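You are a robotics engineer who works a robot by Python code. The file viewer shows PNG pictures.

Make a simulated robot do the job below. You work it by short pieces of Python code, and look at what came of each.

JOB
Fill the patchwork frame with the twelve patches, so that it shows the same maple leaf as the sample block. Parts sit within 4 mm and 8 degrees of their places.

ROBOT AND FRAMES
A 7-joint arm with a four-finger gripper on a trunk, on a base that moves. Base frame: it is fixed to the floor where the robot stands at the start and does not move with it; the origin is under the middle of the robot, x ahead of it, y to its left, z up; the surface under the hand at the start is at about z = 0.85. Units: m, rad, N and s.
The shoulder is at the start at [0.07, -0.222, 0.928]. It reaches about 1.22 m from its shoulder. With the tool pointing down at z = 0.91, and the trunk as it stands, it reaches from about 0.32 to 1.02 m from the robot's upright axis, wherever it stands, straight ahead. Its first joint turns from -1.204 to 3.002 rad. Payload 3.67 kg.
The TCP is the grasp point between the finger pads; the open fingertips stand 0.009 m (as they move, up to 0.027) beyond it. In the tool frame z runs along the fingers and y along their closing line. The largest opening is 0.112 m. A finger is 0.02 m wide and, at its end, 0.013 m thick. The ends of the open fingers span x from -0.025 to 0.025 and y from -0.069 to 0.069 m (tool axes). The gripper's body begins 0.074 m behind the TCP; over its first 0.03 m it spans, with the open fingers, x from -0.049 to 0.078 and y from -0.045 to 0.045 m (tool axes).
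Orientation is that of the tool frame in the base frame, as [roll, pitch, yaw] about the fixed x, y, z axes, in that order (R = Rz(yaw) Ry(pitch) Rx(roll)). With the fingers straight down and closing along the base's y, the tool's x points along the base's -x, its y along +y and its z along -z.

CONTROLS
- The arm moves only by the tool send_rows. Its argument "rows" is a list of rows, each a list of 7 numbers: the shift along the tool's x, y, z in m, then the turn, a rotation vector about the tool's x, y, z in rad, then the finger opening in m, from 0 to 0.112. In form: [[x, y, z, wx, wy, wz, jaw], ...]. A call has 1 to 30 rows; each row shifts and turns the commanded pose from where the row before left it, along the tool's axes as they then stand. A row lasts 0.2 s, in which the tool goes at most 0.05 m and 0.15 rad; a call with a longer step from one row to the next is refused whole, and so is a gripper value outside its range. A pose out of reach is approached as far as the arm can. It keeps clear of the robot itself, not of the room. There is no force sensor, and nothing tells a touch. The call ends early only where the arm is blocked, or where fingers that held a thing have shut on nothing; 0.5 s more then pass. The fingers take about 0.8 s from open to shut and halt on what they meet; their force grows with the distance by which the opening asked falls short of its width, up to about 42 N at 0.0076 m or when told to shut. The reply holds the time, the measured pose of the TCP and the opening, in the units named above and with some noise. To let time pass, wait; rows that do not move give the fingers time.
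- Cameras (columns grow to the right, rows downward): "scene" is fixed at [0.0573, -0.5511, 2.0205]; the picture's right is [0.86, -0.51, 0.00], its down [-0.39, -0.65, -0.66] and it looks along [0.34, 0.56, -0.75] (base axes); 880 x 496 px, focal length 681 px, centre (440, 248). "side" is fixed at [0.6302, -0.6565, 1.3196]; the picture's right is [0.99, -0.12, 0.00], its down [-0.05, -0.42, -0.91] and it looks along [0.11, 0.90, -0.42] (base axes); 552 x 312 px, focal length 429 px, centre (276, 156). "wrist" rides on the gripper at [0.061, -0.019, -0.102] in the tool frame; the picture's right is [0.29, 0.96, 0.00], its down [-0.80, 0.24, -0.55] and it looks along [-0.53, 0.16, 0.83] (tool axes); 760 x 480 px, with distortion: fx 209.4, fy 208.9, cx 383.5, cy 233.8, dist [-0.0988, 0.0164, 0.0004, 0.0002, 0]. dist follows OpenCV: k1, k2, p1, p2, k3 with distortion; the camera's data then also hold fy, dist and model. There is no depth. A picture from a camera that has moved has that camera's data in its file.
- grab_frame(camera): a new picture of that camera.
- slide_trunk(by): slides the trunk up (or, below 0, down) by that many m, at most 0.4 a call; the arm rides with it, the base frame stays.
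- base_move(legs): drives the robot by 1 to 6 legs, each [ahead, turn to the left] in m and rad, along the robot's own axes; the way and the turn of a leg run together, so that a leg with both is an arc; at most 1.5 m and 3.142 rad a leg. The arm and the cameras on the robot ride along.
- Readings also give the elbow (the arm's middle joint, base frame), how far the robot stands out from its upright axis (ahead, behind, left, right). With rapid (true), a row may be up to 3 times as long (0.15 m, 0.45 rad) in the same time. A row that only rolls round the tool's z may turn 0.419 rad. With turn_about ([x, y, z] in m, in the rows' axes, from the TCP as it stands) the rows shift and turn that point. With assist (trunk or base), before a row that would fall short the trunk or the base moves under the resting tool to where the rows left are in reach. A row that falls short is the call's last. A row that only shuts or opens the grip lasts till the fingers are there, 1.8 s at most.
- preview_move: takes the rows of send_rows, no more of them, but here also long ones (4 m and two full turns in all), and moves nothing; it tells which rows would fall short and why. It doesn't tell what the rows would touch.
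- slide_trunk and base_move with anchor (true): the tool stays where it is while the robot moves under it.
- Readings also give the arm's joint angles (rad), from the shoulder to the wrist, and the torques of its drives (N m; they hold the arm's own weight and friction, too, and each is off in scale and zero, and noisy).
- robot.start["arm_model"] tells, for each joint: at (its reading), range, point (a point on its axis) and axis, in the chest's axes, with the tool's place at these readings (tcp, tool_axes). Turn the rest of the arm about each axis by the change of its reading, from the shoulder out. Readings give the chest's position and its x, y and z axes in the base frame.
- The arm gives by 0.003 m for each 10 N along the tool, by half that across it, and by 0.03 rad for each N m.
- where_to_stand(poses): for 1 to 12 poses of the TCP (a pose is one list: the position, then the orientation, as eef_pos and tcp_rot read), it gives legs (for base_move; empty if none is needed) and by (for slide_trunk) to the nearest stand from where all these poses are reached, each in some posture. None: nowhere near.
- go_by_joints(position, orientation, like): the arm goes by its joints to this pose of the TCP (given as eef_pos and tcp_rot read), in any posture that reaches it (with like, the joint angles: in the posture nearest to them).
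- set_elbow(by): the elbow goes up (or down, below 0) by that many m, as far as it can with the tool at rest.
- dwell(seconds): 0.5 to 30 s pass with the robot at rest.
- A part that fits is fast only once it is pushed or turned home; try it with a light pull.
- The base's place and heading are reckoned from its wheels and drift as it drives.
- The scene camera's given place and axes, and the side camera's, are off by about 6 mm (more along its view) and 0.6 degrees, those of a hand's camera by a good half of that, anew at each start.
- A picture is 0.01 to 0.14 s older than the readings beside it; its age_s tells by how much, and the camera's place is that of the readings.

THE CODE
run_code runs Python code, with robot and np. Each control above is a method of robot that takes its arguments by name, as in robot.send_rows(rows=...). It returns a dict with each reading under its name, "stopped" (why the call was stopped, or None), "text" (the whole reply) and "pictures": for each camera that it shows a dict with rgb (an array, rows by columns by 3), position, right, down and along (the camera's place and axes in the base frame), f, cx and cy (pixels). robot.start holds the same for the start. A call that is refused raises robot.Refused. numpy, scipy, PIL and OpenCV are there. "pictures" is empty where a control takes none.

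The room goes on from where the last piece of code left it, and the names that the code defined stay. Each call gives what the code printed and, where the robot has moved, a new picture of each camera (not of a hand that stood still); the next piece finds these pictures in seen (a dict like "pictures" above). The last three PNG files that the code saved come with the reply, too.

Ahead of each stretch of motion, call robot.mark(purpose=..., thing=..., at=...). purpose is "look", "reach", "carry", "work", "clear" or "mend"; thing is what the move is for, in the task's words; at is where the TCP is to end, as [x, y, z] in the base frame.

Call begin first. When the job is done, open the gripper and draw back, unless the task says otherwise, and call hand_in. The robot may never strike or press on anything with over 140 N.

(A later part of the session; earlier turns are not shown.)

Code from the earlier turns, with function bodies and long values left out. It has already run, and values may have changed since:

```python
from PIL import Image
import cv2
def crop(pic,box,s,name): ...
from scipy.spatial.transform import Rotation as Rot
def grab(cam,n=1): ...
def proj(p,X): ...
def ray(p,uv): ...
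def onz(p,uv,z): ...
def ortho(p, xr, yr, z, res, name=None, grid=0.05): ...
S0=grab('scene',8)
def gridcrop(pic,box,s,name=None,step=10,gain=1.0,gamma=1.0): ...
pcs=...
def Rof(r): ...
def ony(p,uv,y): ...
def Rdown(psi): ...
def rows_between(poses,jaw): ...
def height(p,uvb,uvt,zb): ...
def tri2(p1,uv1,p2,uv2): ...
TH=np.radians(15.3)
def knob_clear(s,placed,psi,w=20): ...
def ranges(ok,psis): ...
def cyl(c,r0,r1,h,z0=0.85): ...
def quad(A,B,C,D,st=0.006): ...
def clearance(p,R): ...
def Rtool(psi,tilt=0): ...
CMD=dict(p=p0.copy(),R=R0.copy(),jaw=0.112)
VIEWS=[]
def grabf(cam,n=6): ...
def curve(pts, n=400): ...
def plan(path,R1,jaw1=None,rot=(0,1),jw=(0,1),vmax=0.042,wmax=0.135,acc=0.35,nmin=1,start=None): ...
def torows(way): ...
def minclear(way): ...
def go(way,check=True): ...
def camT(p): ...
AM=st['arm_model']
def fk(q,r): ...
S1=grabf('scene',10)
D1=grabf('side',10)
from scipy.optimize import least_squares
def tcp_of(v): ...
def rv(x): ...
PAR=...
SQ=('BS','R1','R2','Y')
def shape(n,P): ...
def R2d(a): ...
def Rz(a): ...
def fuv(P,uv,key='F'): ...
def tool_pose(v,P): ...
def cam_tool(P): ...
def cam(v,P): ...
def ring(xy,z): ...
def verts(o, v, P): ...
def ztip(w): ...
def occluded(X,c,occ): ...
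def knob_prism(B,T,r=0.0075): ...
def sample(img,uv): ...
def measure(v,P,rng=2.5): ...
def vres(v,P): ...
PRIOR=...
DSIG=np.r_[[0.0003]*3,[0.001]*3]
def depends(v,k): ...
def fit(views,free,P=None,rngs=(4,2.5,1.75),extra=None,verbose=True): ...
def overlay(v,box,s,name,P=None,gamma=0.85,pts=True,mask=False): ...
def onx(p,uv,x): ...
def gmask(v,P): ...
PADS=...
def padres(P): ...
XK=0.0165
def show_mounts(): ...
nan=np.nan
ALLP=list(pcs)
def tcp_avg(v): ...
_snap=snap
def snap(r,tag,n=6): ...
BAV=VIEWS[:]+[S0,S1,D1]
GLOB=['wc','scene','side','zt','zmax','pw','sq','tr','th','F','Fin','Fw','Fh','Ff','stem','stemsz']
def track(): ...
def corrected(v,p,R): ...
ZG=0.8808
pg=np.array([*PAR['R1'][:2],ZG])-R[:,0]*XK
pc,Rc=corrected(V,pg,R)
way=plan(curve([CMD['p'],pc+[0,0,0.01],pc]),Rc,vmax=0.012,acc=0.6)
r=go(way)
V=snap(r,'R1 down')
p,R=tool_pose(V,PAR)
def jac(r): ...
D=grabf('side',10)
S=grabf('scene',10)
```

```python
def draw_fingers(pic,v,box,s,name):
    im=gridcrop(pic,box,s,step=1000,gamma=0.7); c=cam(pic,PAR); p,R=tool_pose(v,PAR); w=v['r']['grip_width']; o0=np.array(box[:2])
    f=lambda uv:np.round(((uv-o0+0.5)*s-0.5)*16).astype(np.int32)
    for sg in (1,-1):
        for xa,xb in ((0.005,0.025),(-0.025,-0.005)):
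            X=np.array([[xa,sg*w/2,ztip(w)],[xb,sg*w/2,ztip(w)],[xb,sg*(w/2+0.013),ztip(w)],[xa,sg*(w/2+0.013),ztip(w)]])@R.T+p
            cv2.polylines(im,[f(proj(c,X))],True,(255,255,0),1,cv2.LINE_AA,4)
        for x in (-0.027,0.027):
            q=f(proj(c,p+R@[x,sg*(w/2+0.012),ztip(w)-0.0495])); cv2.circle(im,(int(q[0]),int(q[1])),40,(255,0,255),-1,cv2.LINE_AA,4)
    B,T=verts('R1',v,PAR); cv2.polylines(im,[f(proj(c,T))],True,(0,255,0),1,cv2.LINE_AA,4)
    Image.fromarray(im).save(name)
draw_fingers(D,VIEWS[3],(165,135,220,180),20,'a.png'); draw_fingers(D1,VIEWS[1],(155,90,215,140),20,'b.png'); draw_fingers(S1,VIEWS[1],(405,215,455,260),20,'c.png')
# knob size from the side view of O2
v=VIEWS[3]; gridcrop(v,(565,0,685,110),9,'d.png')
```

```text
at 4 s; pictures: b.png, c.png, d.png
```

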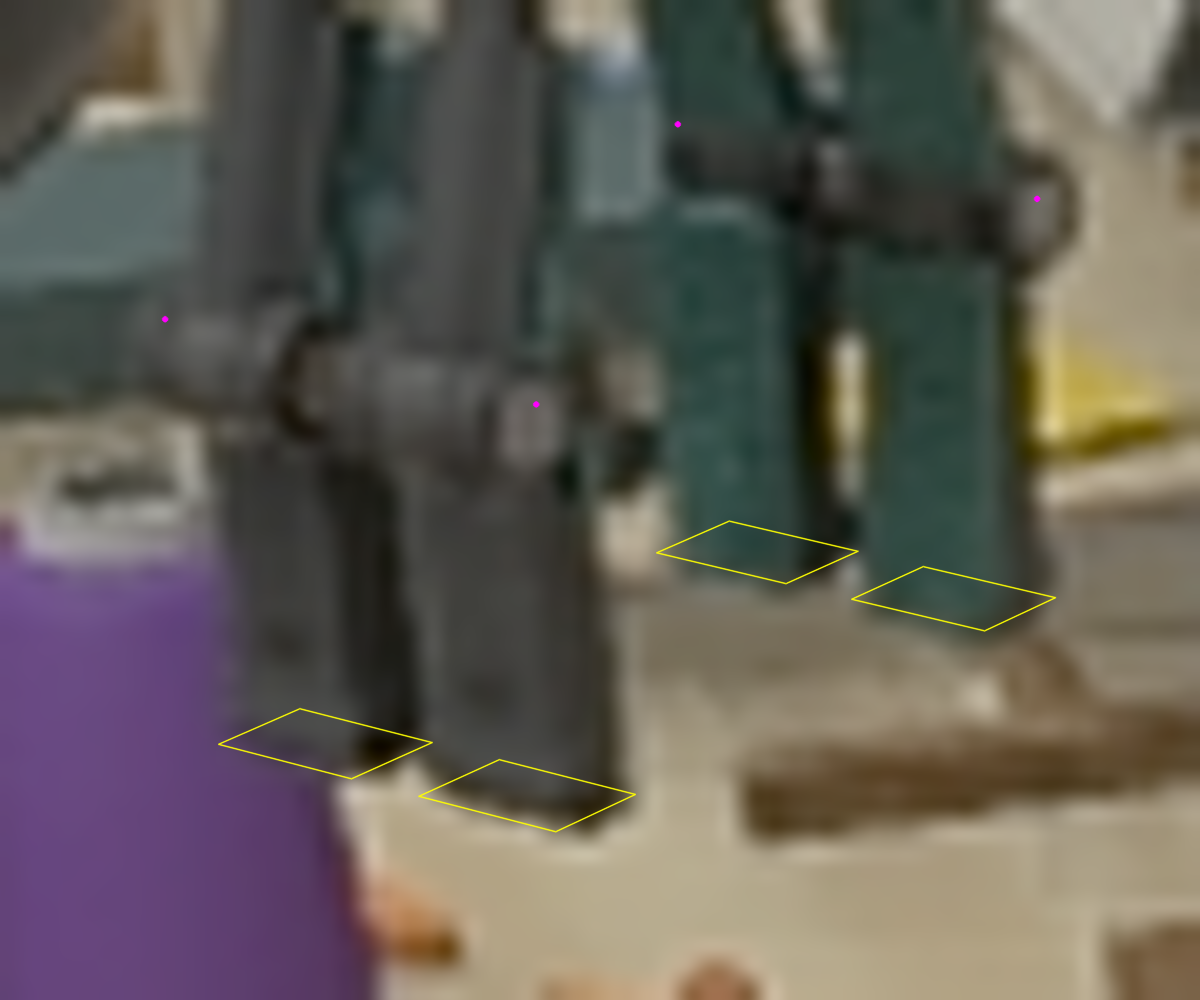

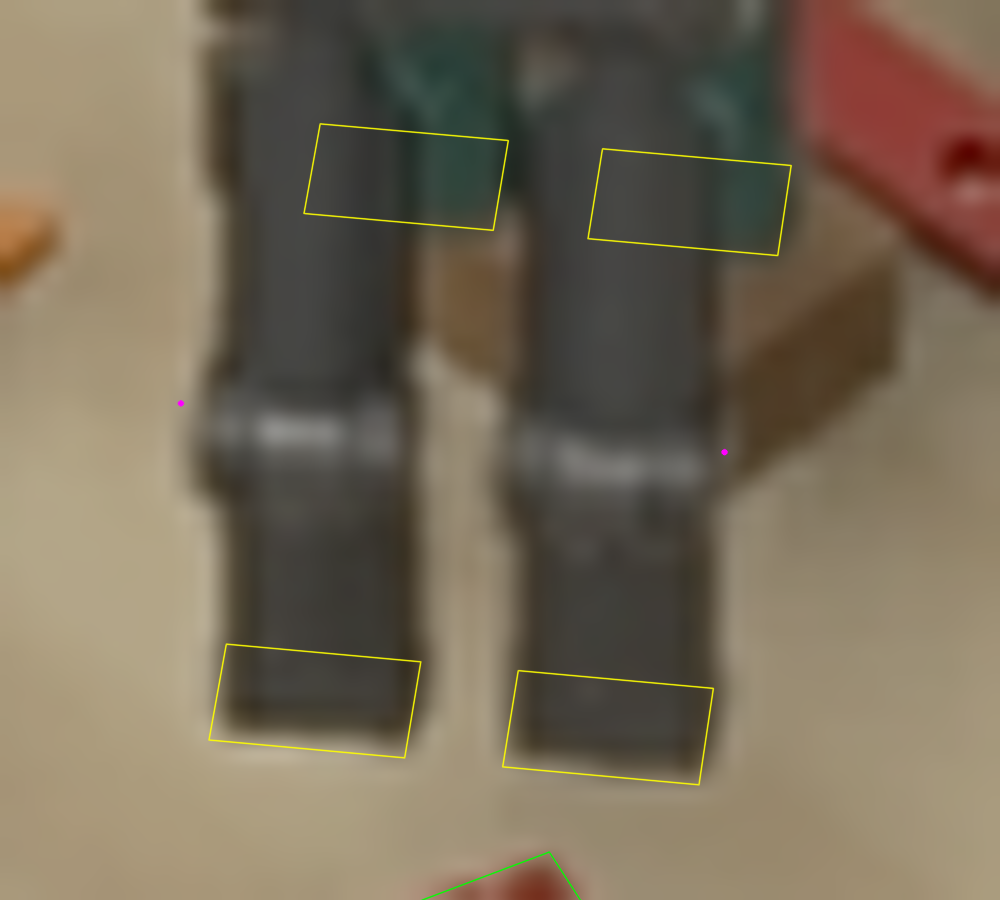

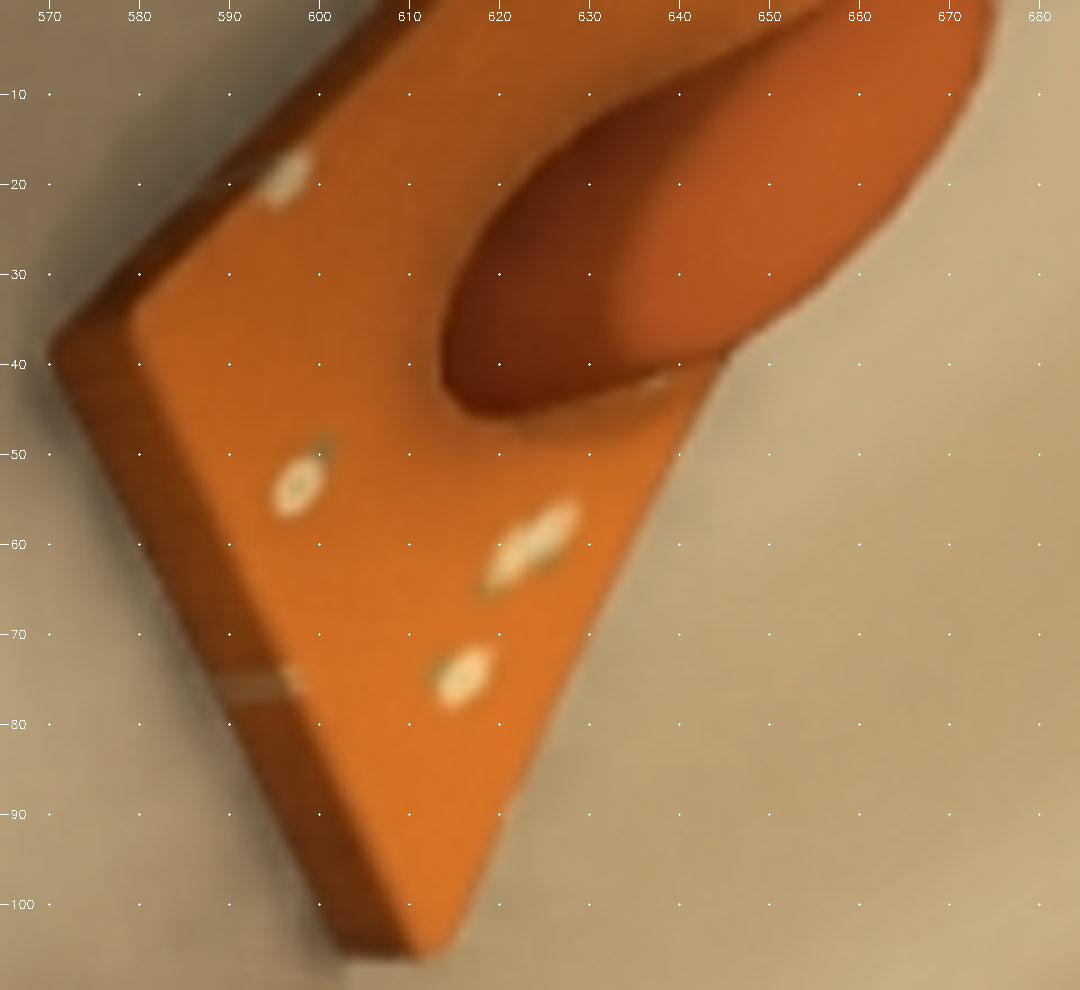

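```python
c=cam(VIEWS[3],PAR); ztop=PAR['zt'][0]+PAR['th'][0]
bp=np.array([(613.5,39),(616,45),(621,46),(618,26),(626,16.5)]); tp=np.array([(632.5,34),(635,24),(643,12),(654,2),(675,3),(671,14),(662,25),(650,35.5),(638,39.5)])
s=least_squares(lambda x:1000*np.r_[np.linalg.norm(onz(c,bp,ztop)[:,:2]-x[:2],axis=1)-x[2],np.linalg.norm(onz(c,tp,ztop+x[3])[:,:2]-x[:2],axis=1)-x[2]],[*PAR['O2'][:2],0.006,0.008])
print('knob',s.x,s.fun.round(2),'offset in piece',R2d(PAR['O2'][2]).T@(s.x[:2]-PAR['O2'][:2]))
p1=CMD['p']+[0,0,0.0036]
r=go([(p1,CMD['R'],0.022),(p1,CMD['R'],0.007)]); print(r['joint torques'])
V=snap(r,'R1 grip'); V['objs']=['R1@h','Fo']
def to_hand(n,v):
    p,R=tool_pose(v,PAR); q=PAR[n]; c=R.T@(np.array([q[0],q[1],PAR['zt'][0]+PAR['th'][0]])-p); e=np.diag([1,-1,-1.])@R.T@np.array([np.cos(q[2]),np.sin(q[2]),0]); nz=-R.T@[0,0,1.]
    T=rv([-nz[1],np.arcsin(nz[0]),0]); e=np.diag([1,-1,-1.])@T.T@R.T@np.array([np.cos(q[2]),np.sin(q[2]),0])
    return np.array([*c,np.arctan2(e[1],e[0]),-nz[1],np.arcsin(nz[0])])
PAR['R1@h']=to_hand('R1',V); print(PAR['R1@h'])
PRIOR['R1@h']=(PAR['R1@h'].copy(),np.array([0.002,0.002,0.0005,0.05,0.01,0.01]))
fit([V],['d:R1 grip','R1@h'],rngs=(3,2,1.75)); track()
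overlay(V,(300,100,480,270),7,'a.png')
```

```text
knob [0.52376 0.42742 0.00622 0.00839] [ 0.1   0.08 -0.   -0.05 -0.19  0.16  0.15  0.06 -0.14  0.    0.33 -0.06 -0.23 -0.21] offset in piece [-0.00146 -0.00021]
2 rows; stopped None t 5.2 pos [0.5404, 0.2727, 0.885] err mm [1.1 1.8 0.9] rot err [0.0012 0.0052 0.002 ] grip 0.0121 
  q [2.108, 0.033, 1.403, 1.731, 2.089, 1.361, -0.689] elbow [0.5188, -0.2043, 1.1873] chest [0.0006, -0.0, 0.9281]
[38.98, 10.67, 16.89, -9.53, -0.07, 0.05, 0.02]
[ 0.0162   0.00025  0.0313  -2.36497 -0.00002 -0.00144]
  R1 grip 276 med|r| 0.126;
   d:R1 grip [-0.11 -0.32 -0.23  1.64  0.16  0.08] +- [0.21 0.27 0.27 0.8  1.15 0.94]
   R1@h [   16.11     0.17    30.16 -2366.62     3.85    -4.53] +- [0.09 0.09 0.27 4.06 8.03 9.49]
start true-cmd [0.29 0.45 0.44] [-0.4 -0.6  1.9] d [ 0.24  0.33  0.42 -0.46 -1.21  1.13]
R1 high true-cmd [1.23 0.8  0.75] [3.6 2.1 6.6] d [-0.22 -0.44 -0.53  0.38  0.5   0.01]
R1 hover true-cmd [1.15 0.84 0.26] [-0.1  3.6  3.4] d [-0.    0.11  0.13  0.27  0.41 -0.25]
R1 down true-cmd [1.07 0.27 3.26] [1.2 0.9 4.5] d [ 0.08 -0.11 -0.33  0.66 -0.09  0.84]
R1 grip true-cmd [0.67 0.55 0.61] [2.6 4.7 3. ] d [-0.11 -0.32 -0.23  1.64  0.16  0.08]
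at 5 s; pictures: scene, wrist, side, a.png
```

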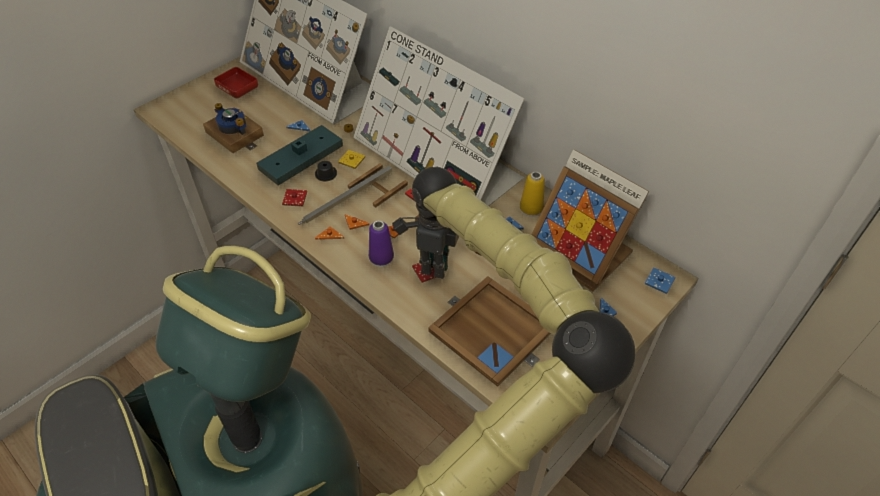

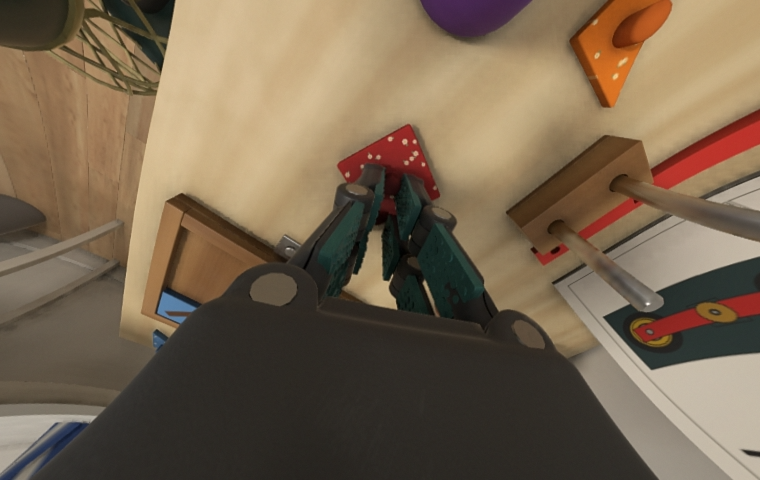

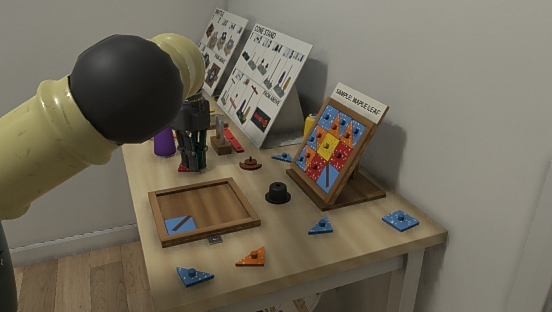

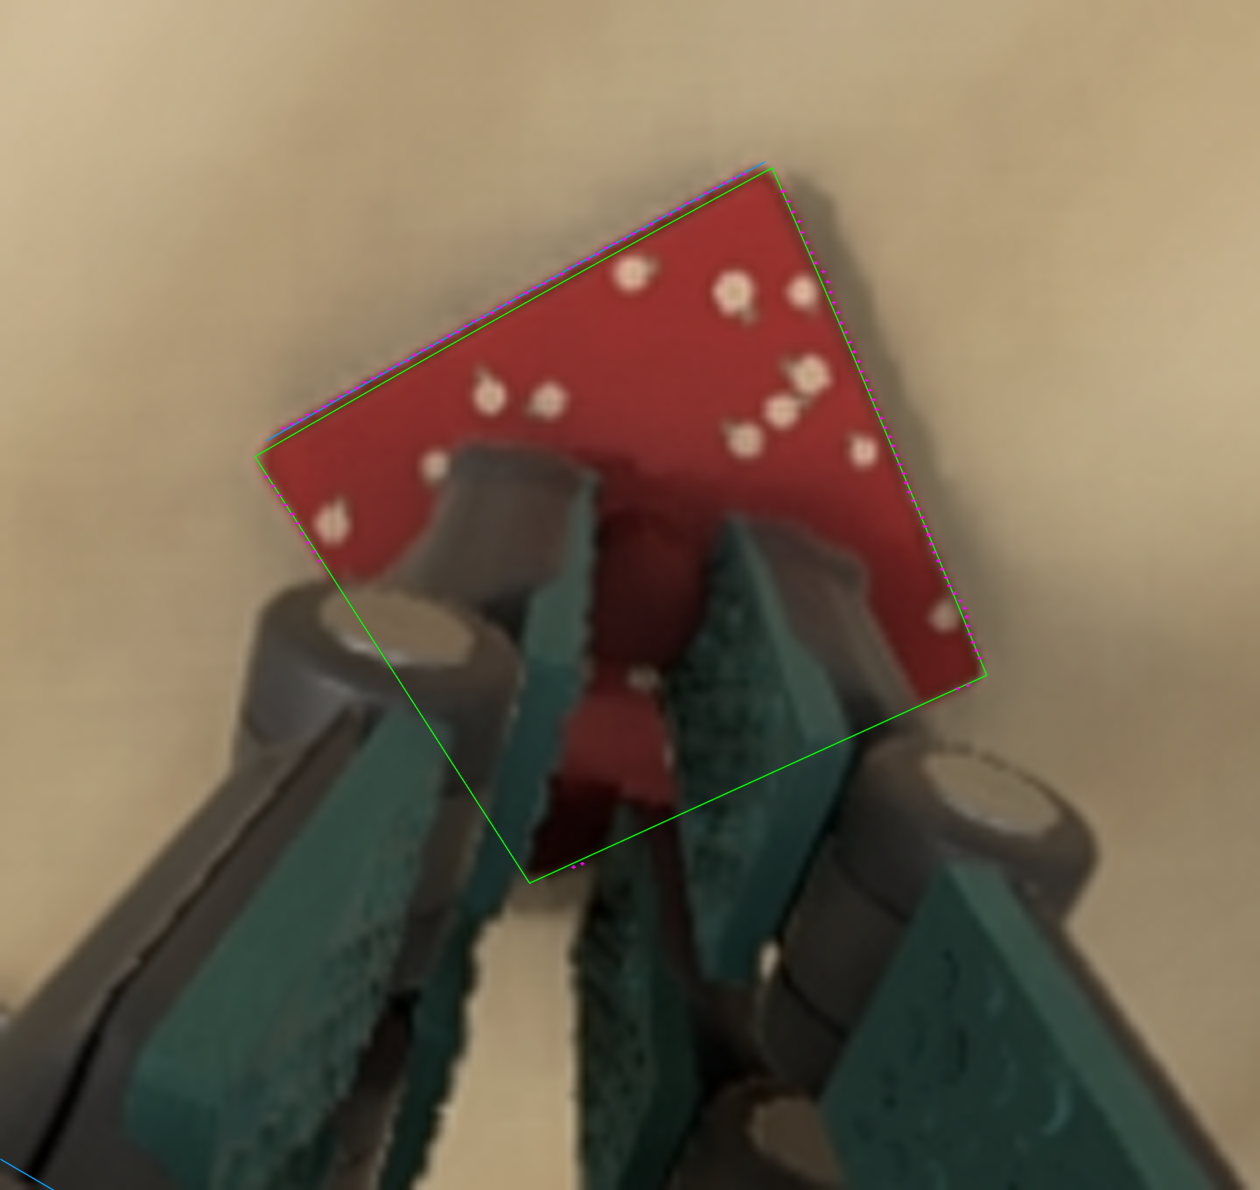

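```python
FL=np.diag([1,-1,-1.])
def hand_Q(q): return rv([q[4],q[5],0])@FL@Rz(q[3])
def tool_for(n,uvphi,h,Rnear,q=None):
    # tool pose that puts held piece n at frame coords (u,v,phi) with its underside h above the floor
    q=PAR[n+'@h'] if q is None else q; best=None
    for kq in (range(4) if n in SQ else [0]):
        R=Rz(uvphi[2]+PAR['F'][2]-np.pi/2+kq*np.pi/2)@hand_Q(q).T; a=Rot.from_matrix(R.T@Rnear).magnitude()
        if best is None or a<best[0]: best=(a,R)
    R=best[1]; c=np.array([*fuv(PAR,uvphi[:2]),PAR['zt'][0]+PAR['Ff'][0]+PAR['th'][0]+h]); return c-R@q[:3],R
def in_frame(n,v):
    p,R=tool_pose(v,PAR); q=PAR[n+'@h']; c=p+R@q[:3]; Q=R@hand_Q(q); F=PAR['F']
    uv=R2d(F[2]-np.pi/2).T@(c[:2]-F[:2]); ph=np.arctan2(Q[1,0],Q[0,0])-F[2]+np.pi/2
    ph=(ph+np.pi/4)%(np.pi/2)-np.pi/4 if n in SQ else (ph+np.pi)%(2*np.pi)-np.pi
    h=c[2]-PAR['zt'][0]-PAR['Ff'][0]-PAR['th'][0]
    print(n,'in frame: uv mm',(uv*1000).round(2),'phi deg',np.degrees(ph).round(2),'above floor mm',round(h*1000,2),'tilt',Q[:2,2].round(3)); return np.array([*uv,ph]),h
TR,BL=np.pi/4,-3*np.pi/4
TARG=dict(Rr=(52.6,-0.6,0),Btr=(61.3,61.3,TR),Otr=(44.0,43.6,BL),Btm=(9.7,61.3,TR),BS=(-52.6,52.6,0),Otm=(-8.2,43.8,BL),Bbl=(-61.3,-61.3,BL),Obl=(-43.9,-44.0,TR),Rb=(0,-52.6,0),Bml=(-61.3,-9.7,BL),Oml=(-43.8,8.2,TR),Y=(0,0,0))
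TARG={k:np.array([a/1000,b/1000,c]) for k,(a,b,c) in TARG.items()}
PAR['R1@h'][4:]=PRIOR['R1@h'][0][4:]
pt,Rt=tool_for('R1',TARG['Rr']+[-0.0012,0.0012,0],0.013,Rtool(150))
pe,_=tool_for('R1',TARG['Rr'],0.0,Rtool(150))
robot.mark(purpose='carry',thing='red square patch',at=[float(x) for x in pe])
pc,Rc=corrected(V,pt,Rt)
up=np.array([0,0,1.])
way=plan(curve([CMD['p'],CMD['p']+0.07*up,pc+0.05*up,pc]),Rc,vmax=0.035,acc=0.25); print(minclear(way)); print(np.array([w[0] for w in way]))
r=go(way); V=snap(r,'R1 over'); V['objs']=['R1@h','Fo','Fi','stem']
PRIOR['R1@h']=(PAR['R1@h'].copy(),np.array([0.002,0.002,0.0005,0.05,0.005,0.005]))
fit([V],['d:R1 over','R1@h'],rngs=(4,2.5,1.75)); track(); in_frame('R1',V)
overlay(V,(180,0,680,330),3,'a.png',mask=True)
```

```text
(np.float64(32.8), 'purple')
[[0.53956 0.2698  0.89203]
 [0.54127 0.26177 0.9056 ]
 [0.54535 0.24259 0.91924]
 [0.55161 0.21316 0.93   ]
 [0.55815 0.18244 0.93611]
 [0.56477 0.15127 0.93912]
 [0.57143 0.11997 0.93953]
 [0.57807 0.08875 0.93725]
 [0.58462 0.05799 0.93139]
 [0.58926 0.03615 0.92272]
 [0.59171 0.02463 0.91215]
 [0.59215 0.02256 0.90453]]
12 rows; stopped None t 8.1 pos [0.5925, 0.0225, 0.9065] err mm [ 0.3 -0.1  2. ] rot err [ 0.0004 -0.0026  0.0003] grip 0.0121 
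  q [2.077, 0.513, 1.412, 1.981, 2.009, 1.492, -1.22] elbow [0.4855, -0.4468, 1.1507] chest [0.0005, -0.0002, 0.9282]
  R1 over 788 med|r| 0.174;
   d:R1 over [-0.83  0.47  0.12 -0.89  0.71 -1.04] +- [0.07 0.09 0.1  0.91 0.96 0.59]
   R1@h [   17.91    -1.51    29.62 -2362.08     1.15    -1.47] +- [0.1  0.09 0.33 4.73 4.92 4.99]
start true-cmd [0.29 0.45 0.44] [-0.4 -0.6  1.9] d [ 0.24  0.33  0.42 -0.46 -1.21  1.13]
R1 high true-cmd [1.23 0.8  0.75] [3.6 2.1 6.6] d [-0.22 -0.44 -0.53  0.38  0.5   0.01]
R1 hover true-cmd [1.15 0.84 0.26] [-0.1  3.6  3.4] d [-0.    0.11  0.13  0.27  0.41 -0.25]
R1 down true-cmd [1.07 0.27 3.26] [1.2 0.9 4.5] d [ 0.08 -0.11 -0.33  0.66 -0.09  0.84]
R1 grip true-cmd [0.67 0.55 0.61] [2.6 4.7 3. ] d [-0.11 -0.32 -0.23  1.64  0.16  0.08]
R1 over true-cmd [0.18 0.04 1.43] [-0.1 -1.7 -1.4] d [-0.83  0.47  0.12 -0.89  0.71 -1.04]
R1 in frame: uv mm [51.77 -2.26] phi deg 0.01 above floor mm 14.24 tilt [-0.006  0.004]
at 8 s; pictures: scene, wrist, side, a.png
```

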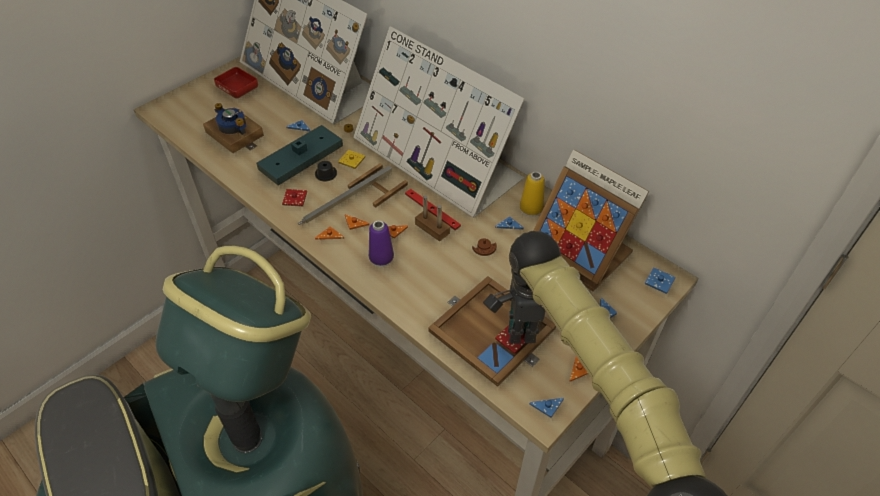

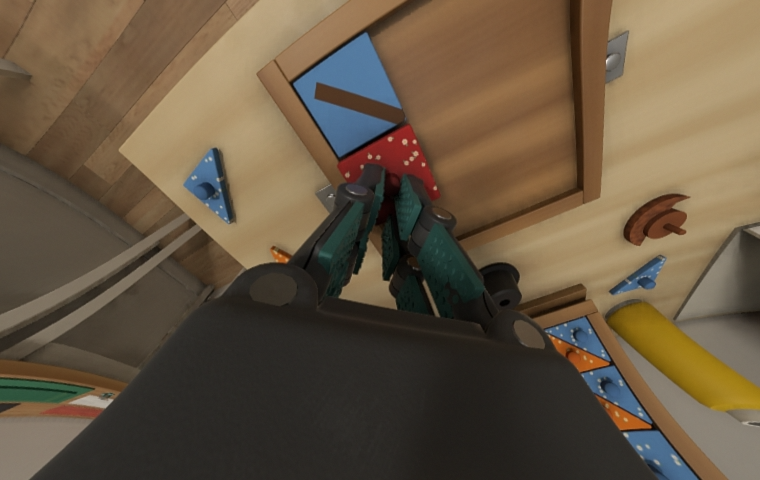

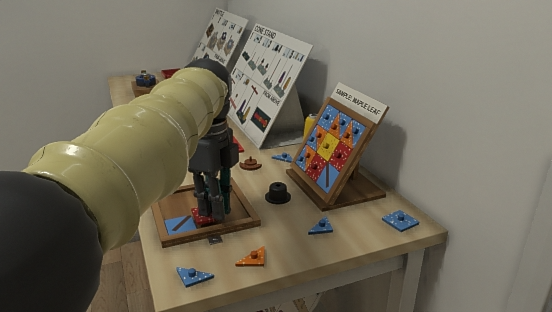

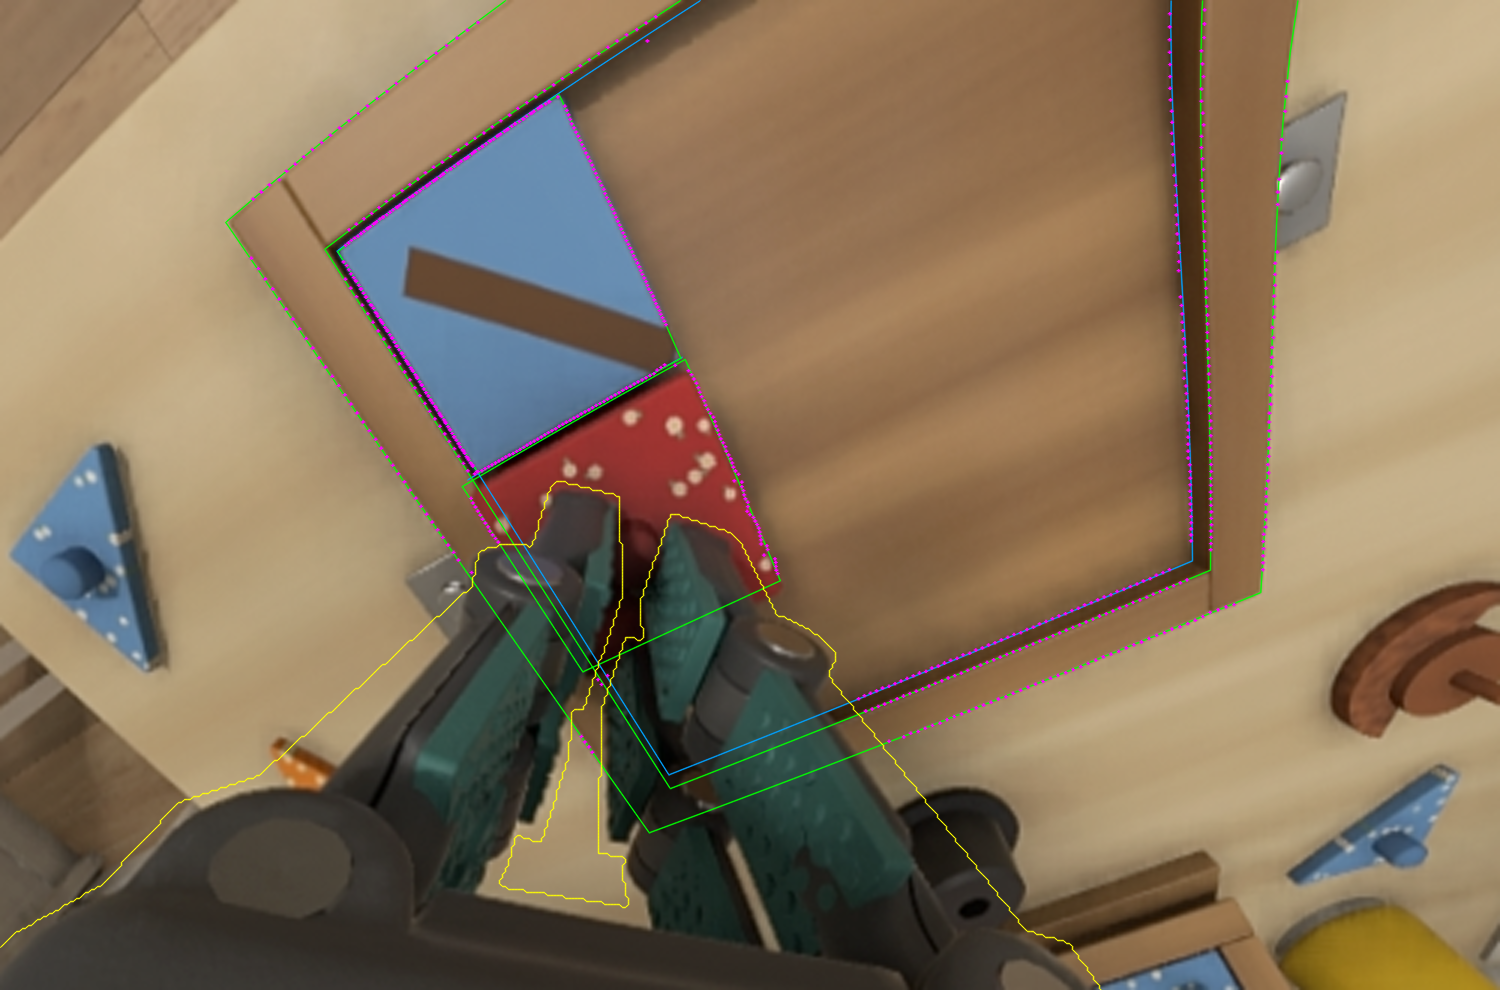

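```python
def inside_pts(n,mg=0.0015,st=0.0005):
    s=shape(n,PAR); g=np.stack(np.meshgrid(np.arange(-0.04,0.04,st),np.arange(-0.04,0.04,st)),-1).reshape(-1,2); ok=np.linalg.norm(g,axis=1)>0.0095
    for i in range(len(s)):
        e=s[(i+1)%len(s)]-s[i]; e/=np.linalg.norm(e); ok&=(g-s[i])@np.array([-e[1],e[0]])>mg
    return g[ok]
def feat(v,n):
    a=np.log(v['img']+8); f={'R':a[...,1],'O':a[...,2],'B':a[...,0],'Y':a[...,1]}[n[0]]
    return cv2.GaussianBlur(f,(0,0),0.8)-cv2.GaussianBlur(f,(0,0),1.8)
def slip(n,v0,v1,q0):
    c=cam_tool(PAR); g=ring(inside_pts(n,0.0025),0); uv0=proj(c,g@hand_Q(q0).T+q0[:3]); m=cv2.dilate(gmask(v0,PAR)|gmask(v1,PAR),np.ones((7,7),np.uint8))
    ok=m[np.round(uv0[:,1]).astype(int),np.round(uv0[:,0]).astype(int)]==0; g=g[ok]
    from scipy.ndimage import map_coordinates as mc
    f0=mc(feat(v0,n),uv0[ok].T[::-1],order=1); F1=feat(v1,n)
    def qq(x): q=q0.copy(); q[[0,1,3]]+=x*[1e-3,1e-3,0.02]; return q
    def res(x): q=qq(x); return mc(F1,proj(c,g@hand_Q(q).T+q[:3]).T[::-1],order=1)-f0
    s=min((least_squares(lambda x:np.r_[res(x),0.03*x],[0.01,0.01,a],diff_step=None,jac=lambda x:np.stack([(np.r_[res(x+d),0.03*(x+d)]-np.r_[res(x-d),0.03*(x-d)])/0.1 for d in np.eye(3)*0.05],1)) for a in (0.01,-3,3)),key=lambda s:s.cost)
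    print(n,'slip in hand mm,mm,deg',(s.x*[1,1,1.146]).round(2),'corr',np.corrcoef(f0,res(s.x)+f0)[0,1].round(2),len(g)); return qq(s.x)
VG=VIEWS[4]
PAR['R1@h']=slip('R1',VG,V,PRIOR['R1@h'][0])
V['objs']=['R1@h','Fo','Fi','stem','B2','B3']; V['skip']=[('R1@h',i) for i in range(4)]
VIEWS[3]['objs']=['R1','Fo','O2']; VG['objs']=['R1@h','Fo','O2']
BAV=VIEWS[:]+[S0,S1,D1]
fit(BAV,GLOB+ALLP+['d:'+v['tag'] for v in VIEWS]+['R1@h'],rngs=(2.5,1.75),extra=padres)
track(); q=slip('R1',VG,V,PAR['R1@h']); in_frame('R1',V)
overlay(V,(170,20,470,240),5,'a.png')
```

```text
R1 slip in hand mm,mm,deg [-0.09  0.04  0.14] corr 1.0 2156
  start 545 med|r| 0.127;  R1 high 773 med|r| 0.098;  R1 hover 685 med|r| 0.096;  R1 down 438 med|r| 0.094;  R1 grip 437 med|r| 0.082;  R1 over 987 med|r| 0.096;  S0 248 med|r| 0.126;  S1 734 med|r| 0.133;  D1 812 med|r| 0.135;
   wc [-3.66  0.72  0.84  1.21 -4.95  0.47] +- [0.16 0.15 0.37 0.84 0.86 1.05]
   scene [ 0.32  9.22 -8.78  1.73  6.55 -0.96] +- [1.92 1.6  2.5  1.58 1.36 1.09]
   side [ -5.15 -13.15  -2.73  -2.76   1.48  -4.19] +- [1.42 1.14 1.34 1.   1.42 0.91]
   zt [847.79] +- [0.43]
   zmax [26.92] +- [0.34]
   pw [-0.11] +- [0.09]
   sq [50.75] +- [0.06]
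   tr [49.91] +- [0.08]
   th [5.77] +- [0.05]
   F [564.91  80.44 271.21] +- [0.29 0.27 1.29]
   Fin [157.4] +- [0.19]
   Fw [14.09] +- [0.05]
   Fh [14.99] +- [0.08]
   Ff [8.14] +- [0.1]
   stem [ 51.96 -51.96] +- [0.09 0.08]
   stemsz [50.67] +- [0.09]
   BS [950.57  -1.13 443.28] +- [ 0.79  0.73 10.01]
   B1 [ 794.2    -4.65 -727.79] +- [ 0.61  0.57 10.25]
   O1 [ 659.74  -84.33 -886.55] +- [ 0.55  0.5  10.04]
   B2 [  557.8   -118.1  -1962.11] +- [0.47 0.45 3.82]
   B3 [764.74 304.85 961.02] +- [0.48 0.43 9.1 ]
   R1 [529.84 284.26 -79.12] +- [0.23 0.2  2.46]
   O2 [  523.43   426.25 -2038.82] +- [0.31 0.26 2.27]
   O3 [  457.01   495.2  -2551.37] +- [0.41 0.35 7.86]
   O4 [ 390.93  490.47 1070.71] +- [ 0.47  0.4  11.36]
   R2 [369.73 643.46 955.33] +- [ 0.57  0.51 11.19]
   Y [550.   697.61 590.15] +- [ 0.76  0.73 26.99]
   B4 [488.23 888.95 836.18] +- [ 0.89  0.87 16.96]
   d:start [ 0.26  0.38  0.72 -0.41 -1.55  0.98] +- [0.33 0.3  0.32 0.76 0.9  0.63]
   d:R1 high [-0.01 -0.35 -0.33  0.23  0.29 -0.41] +- [0.22 0.2  0.19 0.66 1.02 0.57]
   d:R1 hover [ 0.21  0.21  0.31  0.27  0.37 -0.81] +- [0.19 0.19 0.18 0.65 1.04 0.56]
   d:R1 down [ 0.16 -0.   -0.29  0.01 -0.43  1.22] +- [0.19 0.19 0.19 0.65 1.06 0.59]
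   d:R1 grip [-0.3  -0.59 -0.59  0.41  0.12  1.15] +- [0.19 0.2  0.19 0.73 1.1  0.59]
   d:R1 over [-0.31  0.36  0.19 -0.53  0.88 -0.69] +- [0.31 0.29 0.22 0.78 0.93 0.71]
   R1@h [   16.15     0.15    29.92 -2365.62     1.52    -2.41] +- [0.15 0.12 0.38 3.87 4.67 4.89]
start true-cmd [0.32 0.5  0.75] [-0.4 -0.9  1.7] d [ 0.26  0.38  0.72 -0.41 -1.55  0.98]
R1 high true-cmd [1.44 0.89 0.96] [3.4 1.9 6.2] d [-0.01 -0.35 -0.33  0.23  0.29 -0.41]
R1 hover true-cmd [1.36 0.95 0.44] [-0.1  3.5  2.8] d [ 0.21  0.21  0.31  0.27  0.37 -0.81]
R1 down true-cmd [1.15 0.38 3.3 ] [0.5 0.6 4.9] d [ 0.16 -0.   -0.29  0.01 -0.43  1.22]
R1 grip true-cmd [0.48 0.28 0.25] [1.4 4.6 4.1] d [-0.3  -0.59 -0.59  0.41  0.12  1.15]
R1 over true-cmd [ 0.7  -0.08  1.5 ] [ 0.2 -1.6 -1.1] d [-0.31  0.36  0.19 -0.53  0.88 -0.69]
R1 slip in hand mm,mm,deg [-0.09  0.04  0.13] corr 1.0 2148
R1 in frame: uv mm [51.95  0.15] phi deg -0.24 above floor mm 14.33 tilt [-0.006  0.004]
at 8 s; pictures: a.png
```

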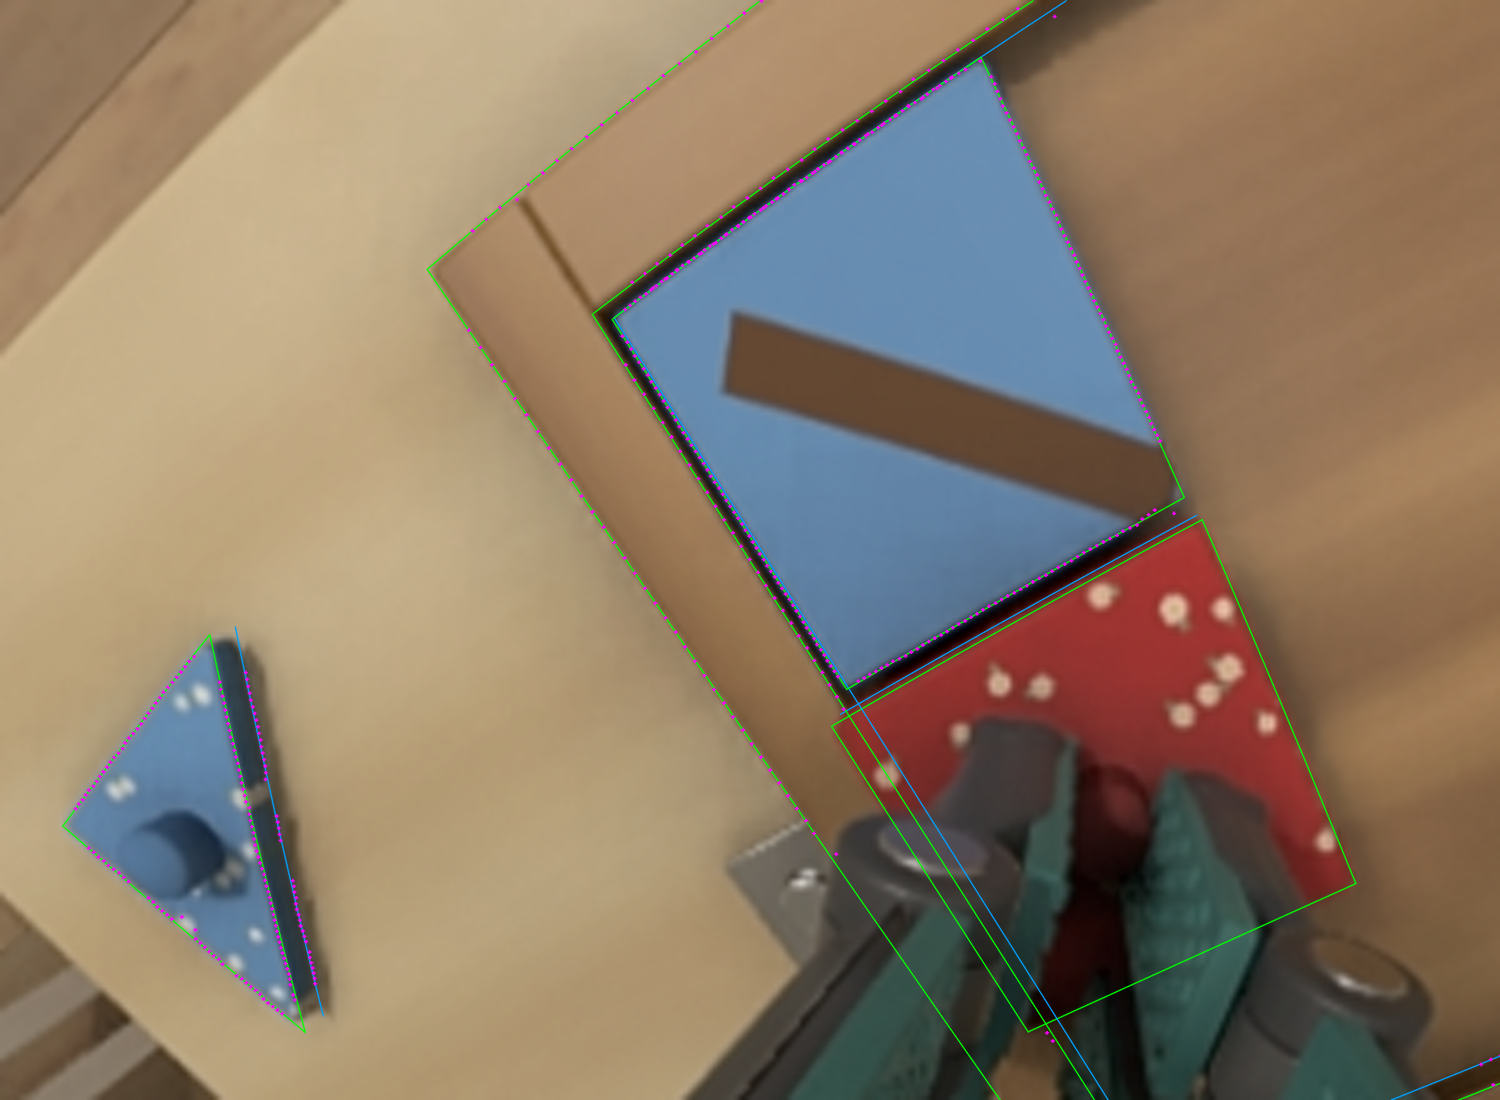

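```python
PAR['R1@h']=q
def lower(n,slot,v,off,h=0.0003,tag=None,pre=None):
    _,Rn=tool_pose(v,PAR); _,h0=in_frame(n,v); way=[]; off=np.array([off[0]/1000,off[1]/1000,0])
    for hh,f in (pre or [])+[(0.009,1),(0.0045,1),(0.0016,0.6),(h,0)]:
        p,R=tool_for(n,TARG[slot]+f*off,hh,Rn); pc,Rc=corrected(v,p,R); way.append((pc,Rc,CMD['jaw']))
    r=go(way); V=snap(r,tag or n+' set'); V['objs']=list(v['objs']); V['skip']=list(v.get('skip',[]))
    dt=np.array(r['joint torques'])-v['r']['joint torques']; Wt=np.array([1,1,1,1,6,6,6.]); print('force on tool est',(-np.linalg.lstsq(jac(r)[:3].T*Wt[:,None],dt*Wt,rcond=None)[0]).round(1),dt.round(2))
    PAR[n+'@h']=slip(n,v,V,PAR[n+'@h'])
    fit([V],['d:'+V['tag']],rngs=(3,2,1.75)); in_frame(n,V); return V
V['objs']=['R1@h','Fo','Fi','stem','B2','B3']
V=lower('R1','Rr',V,(-0.8,0.8))
overlay(V,(260,40,480,240),6,'a.png')
```

```text
R1 in frame: uv mm [51.99  0.25] phi deg -0.11 above floor mm 14.33 tilt [-0.006  0.004]
4 rows; stopped None t 9.0 pos [0.5932, 0.0216, 0.8926] err mm [ 1.5 -0.   2.2] rot err [-0.0008 -0.0015  0.0004] grip 0.0121 
  q [2.063, 0.515, 1.401, 1.99, 1.995, 1.475, -1.216] elbow [0.4846, -0.4485, 1.1451] chest [0.0005, -0.0001, 0.9282]
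force on tool est [2.  0.6 4.5] [-1.93 -0.39 -2.56  2.11  0.43  0.17  0.09]
R1 slip in hand mm,mm,deg [-0.    0.    0.01] corr 1.0 2121
  R1 set 932 med|r| 0.11;
   d:R1 set [-1.31  0.03  0.13  0.9   1.58 -1.51] +- [0.04 0.05 0.05 0.43 0.57 0.39]
R1 in frame: uv mm [52.34  0.03] phi deg -0.09 above floor mm 0.79 tilt [ 0.001 -0.   ]
at 9 s; pictures: scene, wrist, side, a.png
```

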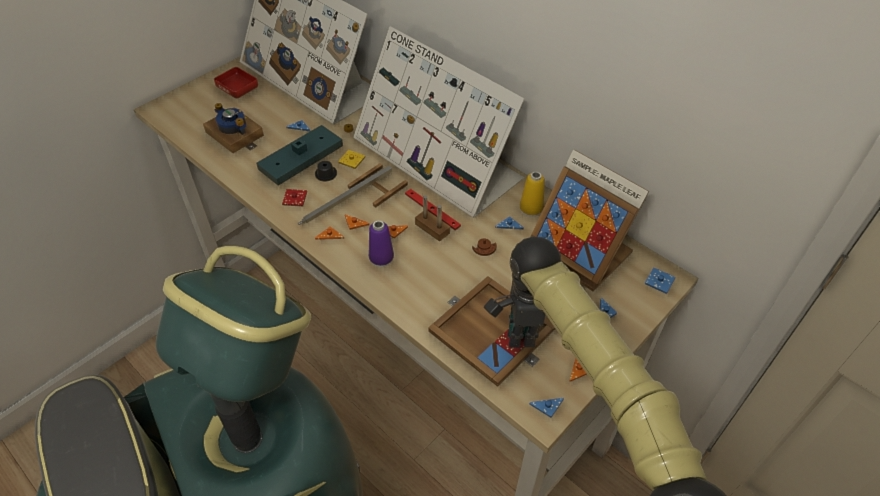

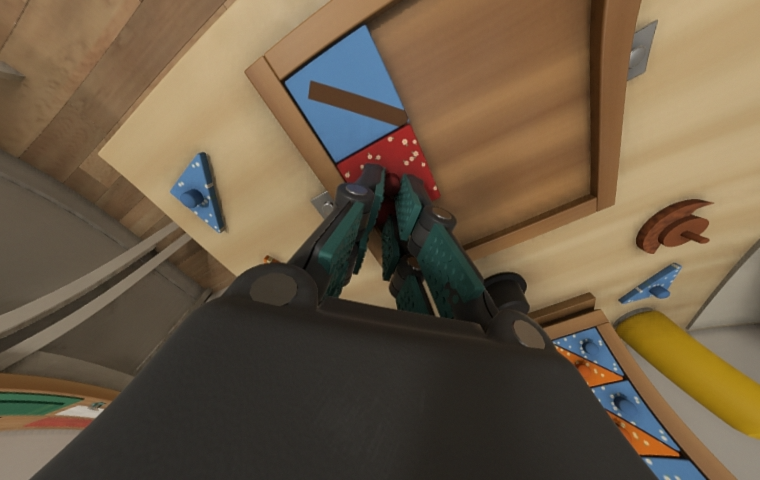

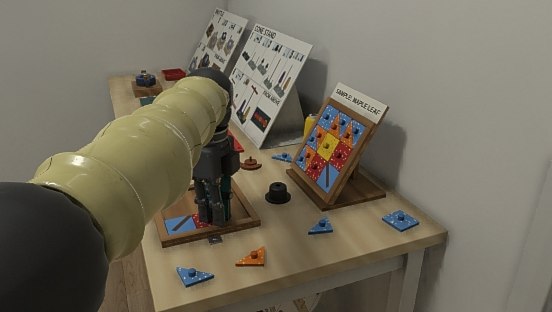

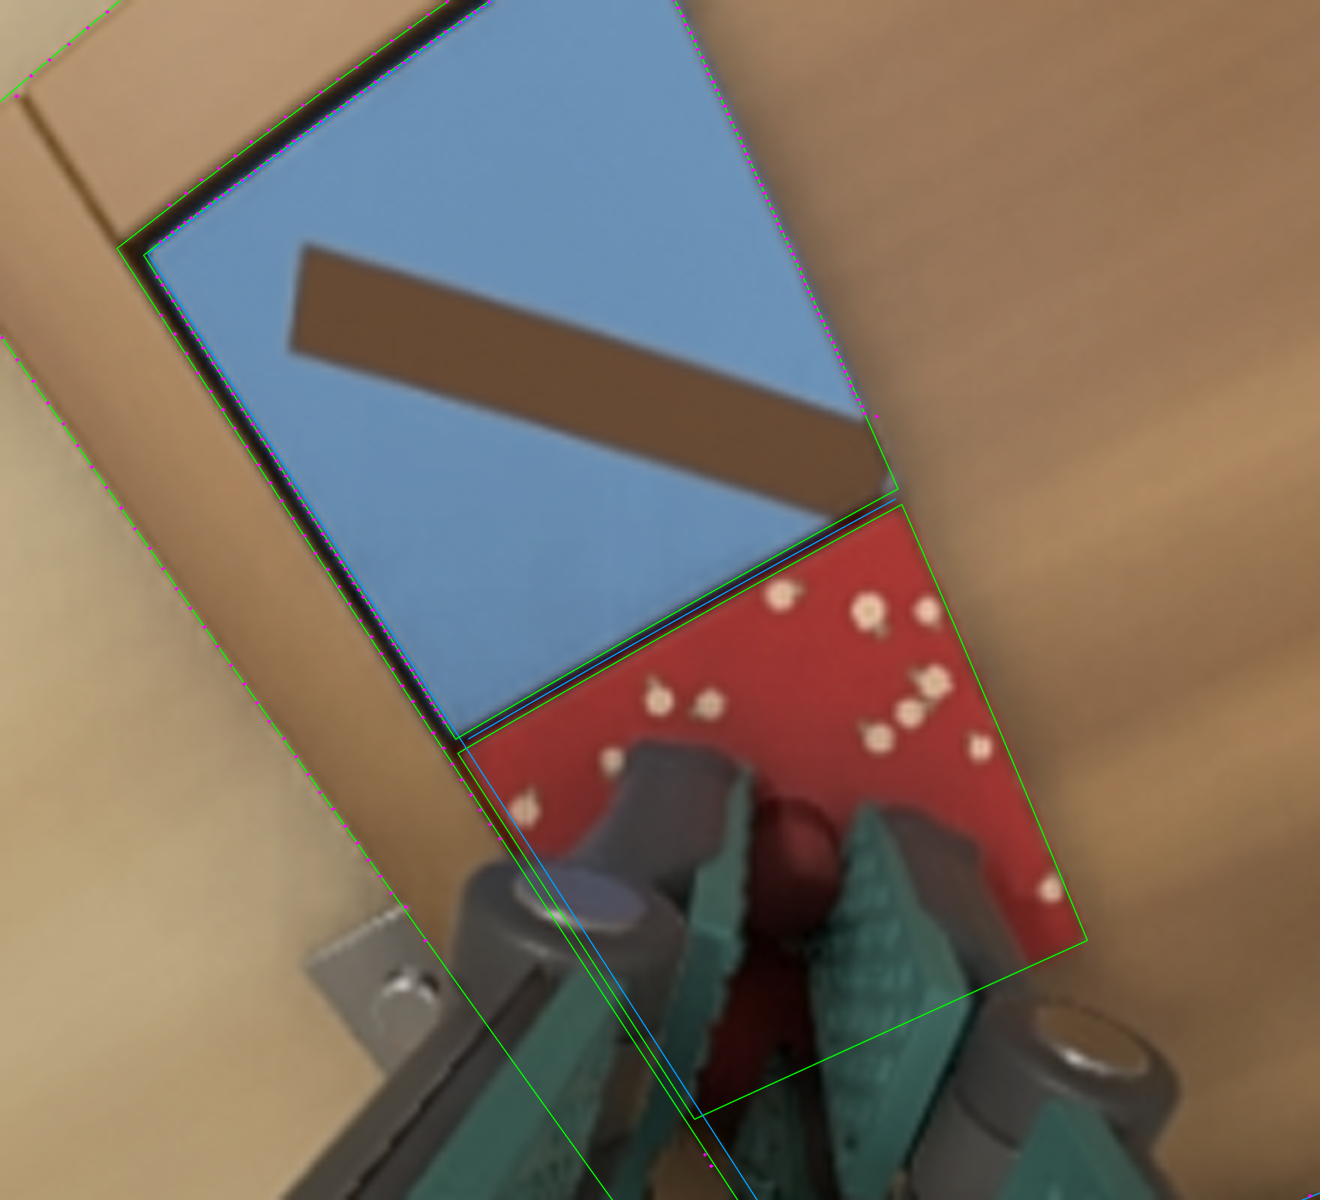

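```python
S2=grabf('scene',10); D2=grabf('side',10)
gridcrop(S2,(360,130,660,360),5,'a.png',gamma=0.8)
gridcrop(D2,(170,105,260,230),10,'b.png',gamma=0.55)
gridcrop(VIEWS[5],(520,170,760,480),4,'c.png',gamma=0.8)
```

```text
at 9 s; pictures: a.png, b.png, c.png
```

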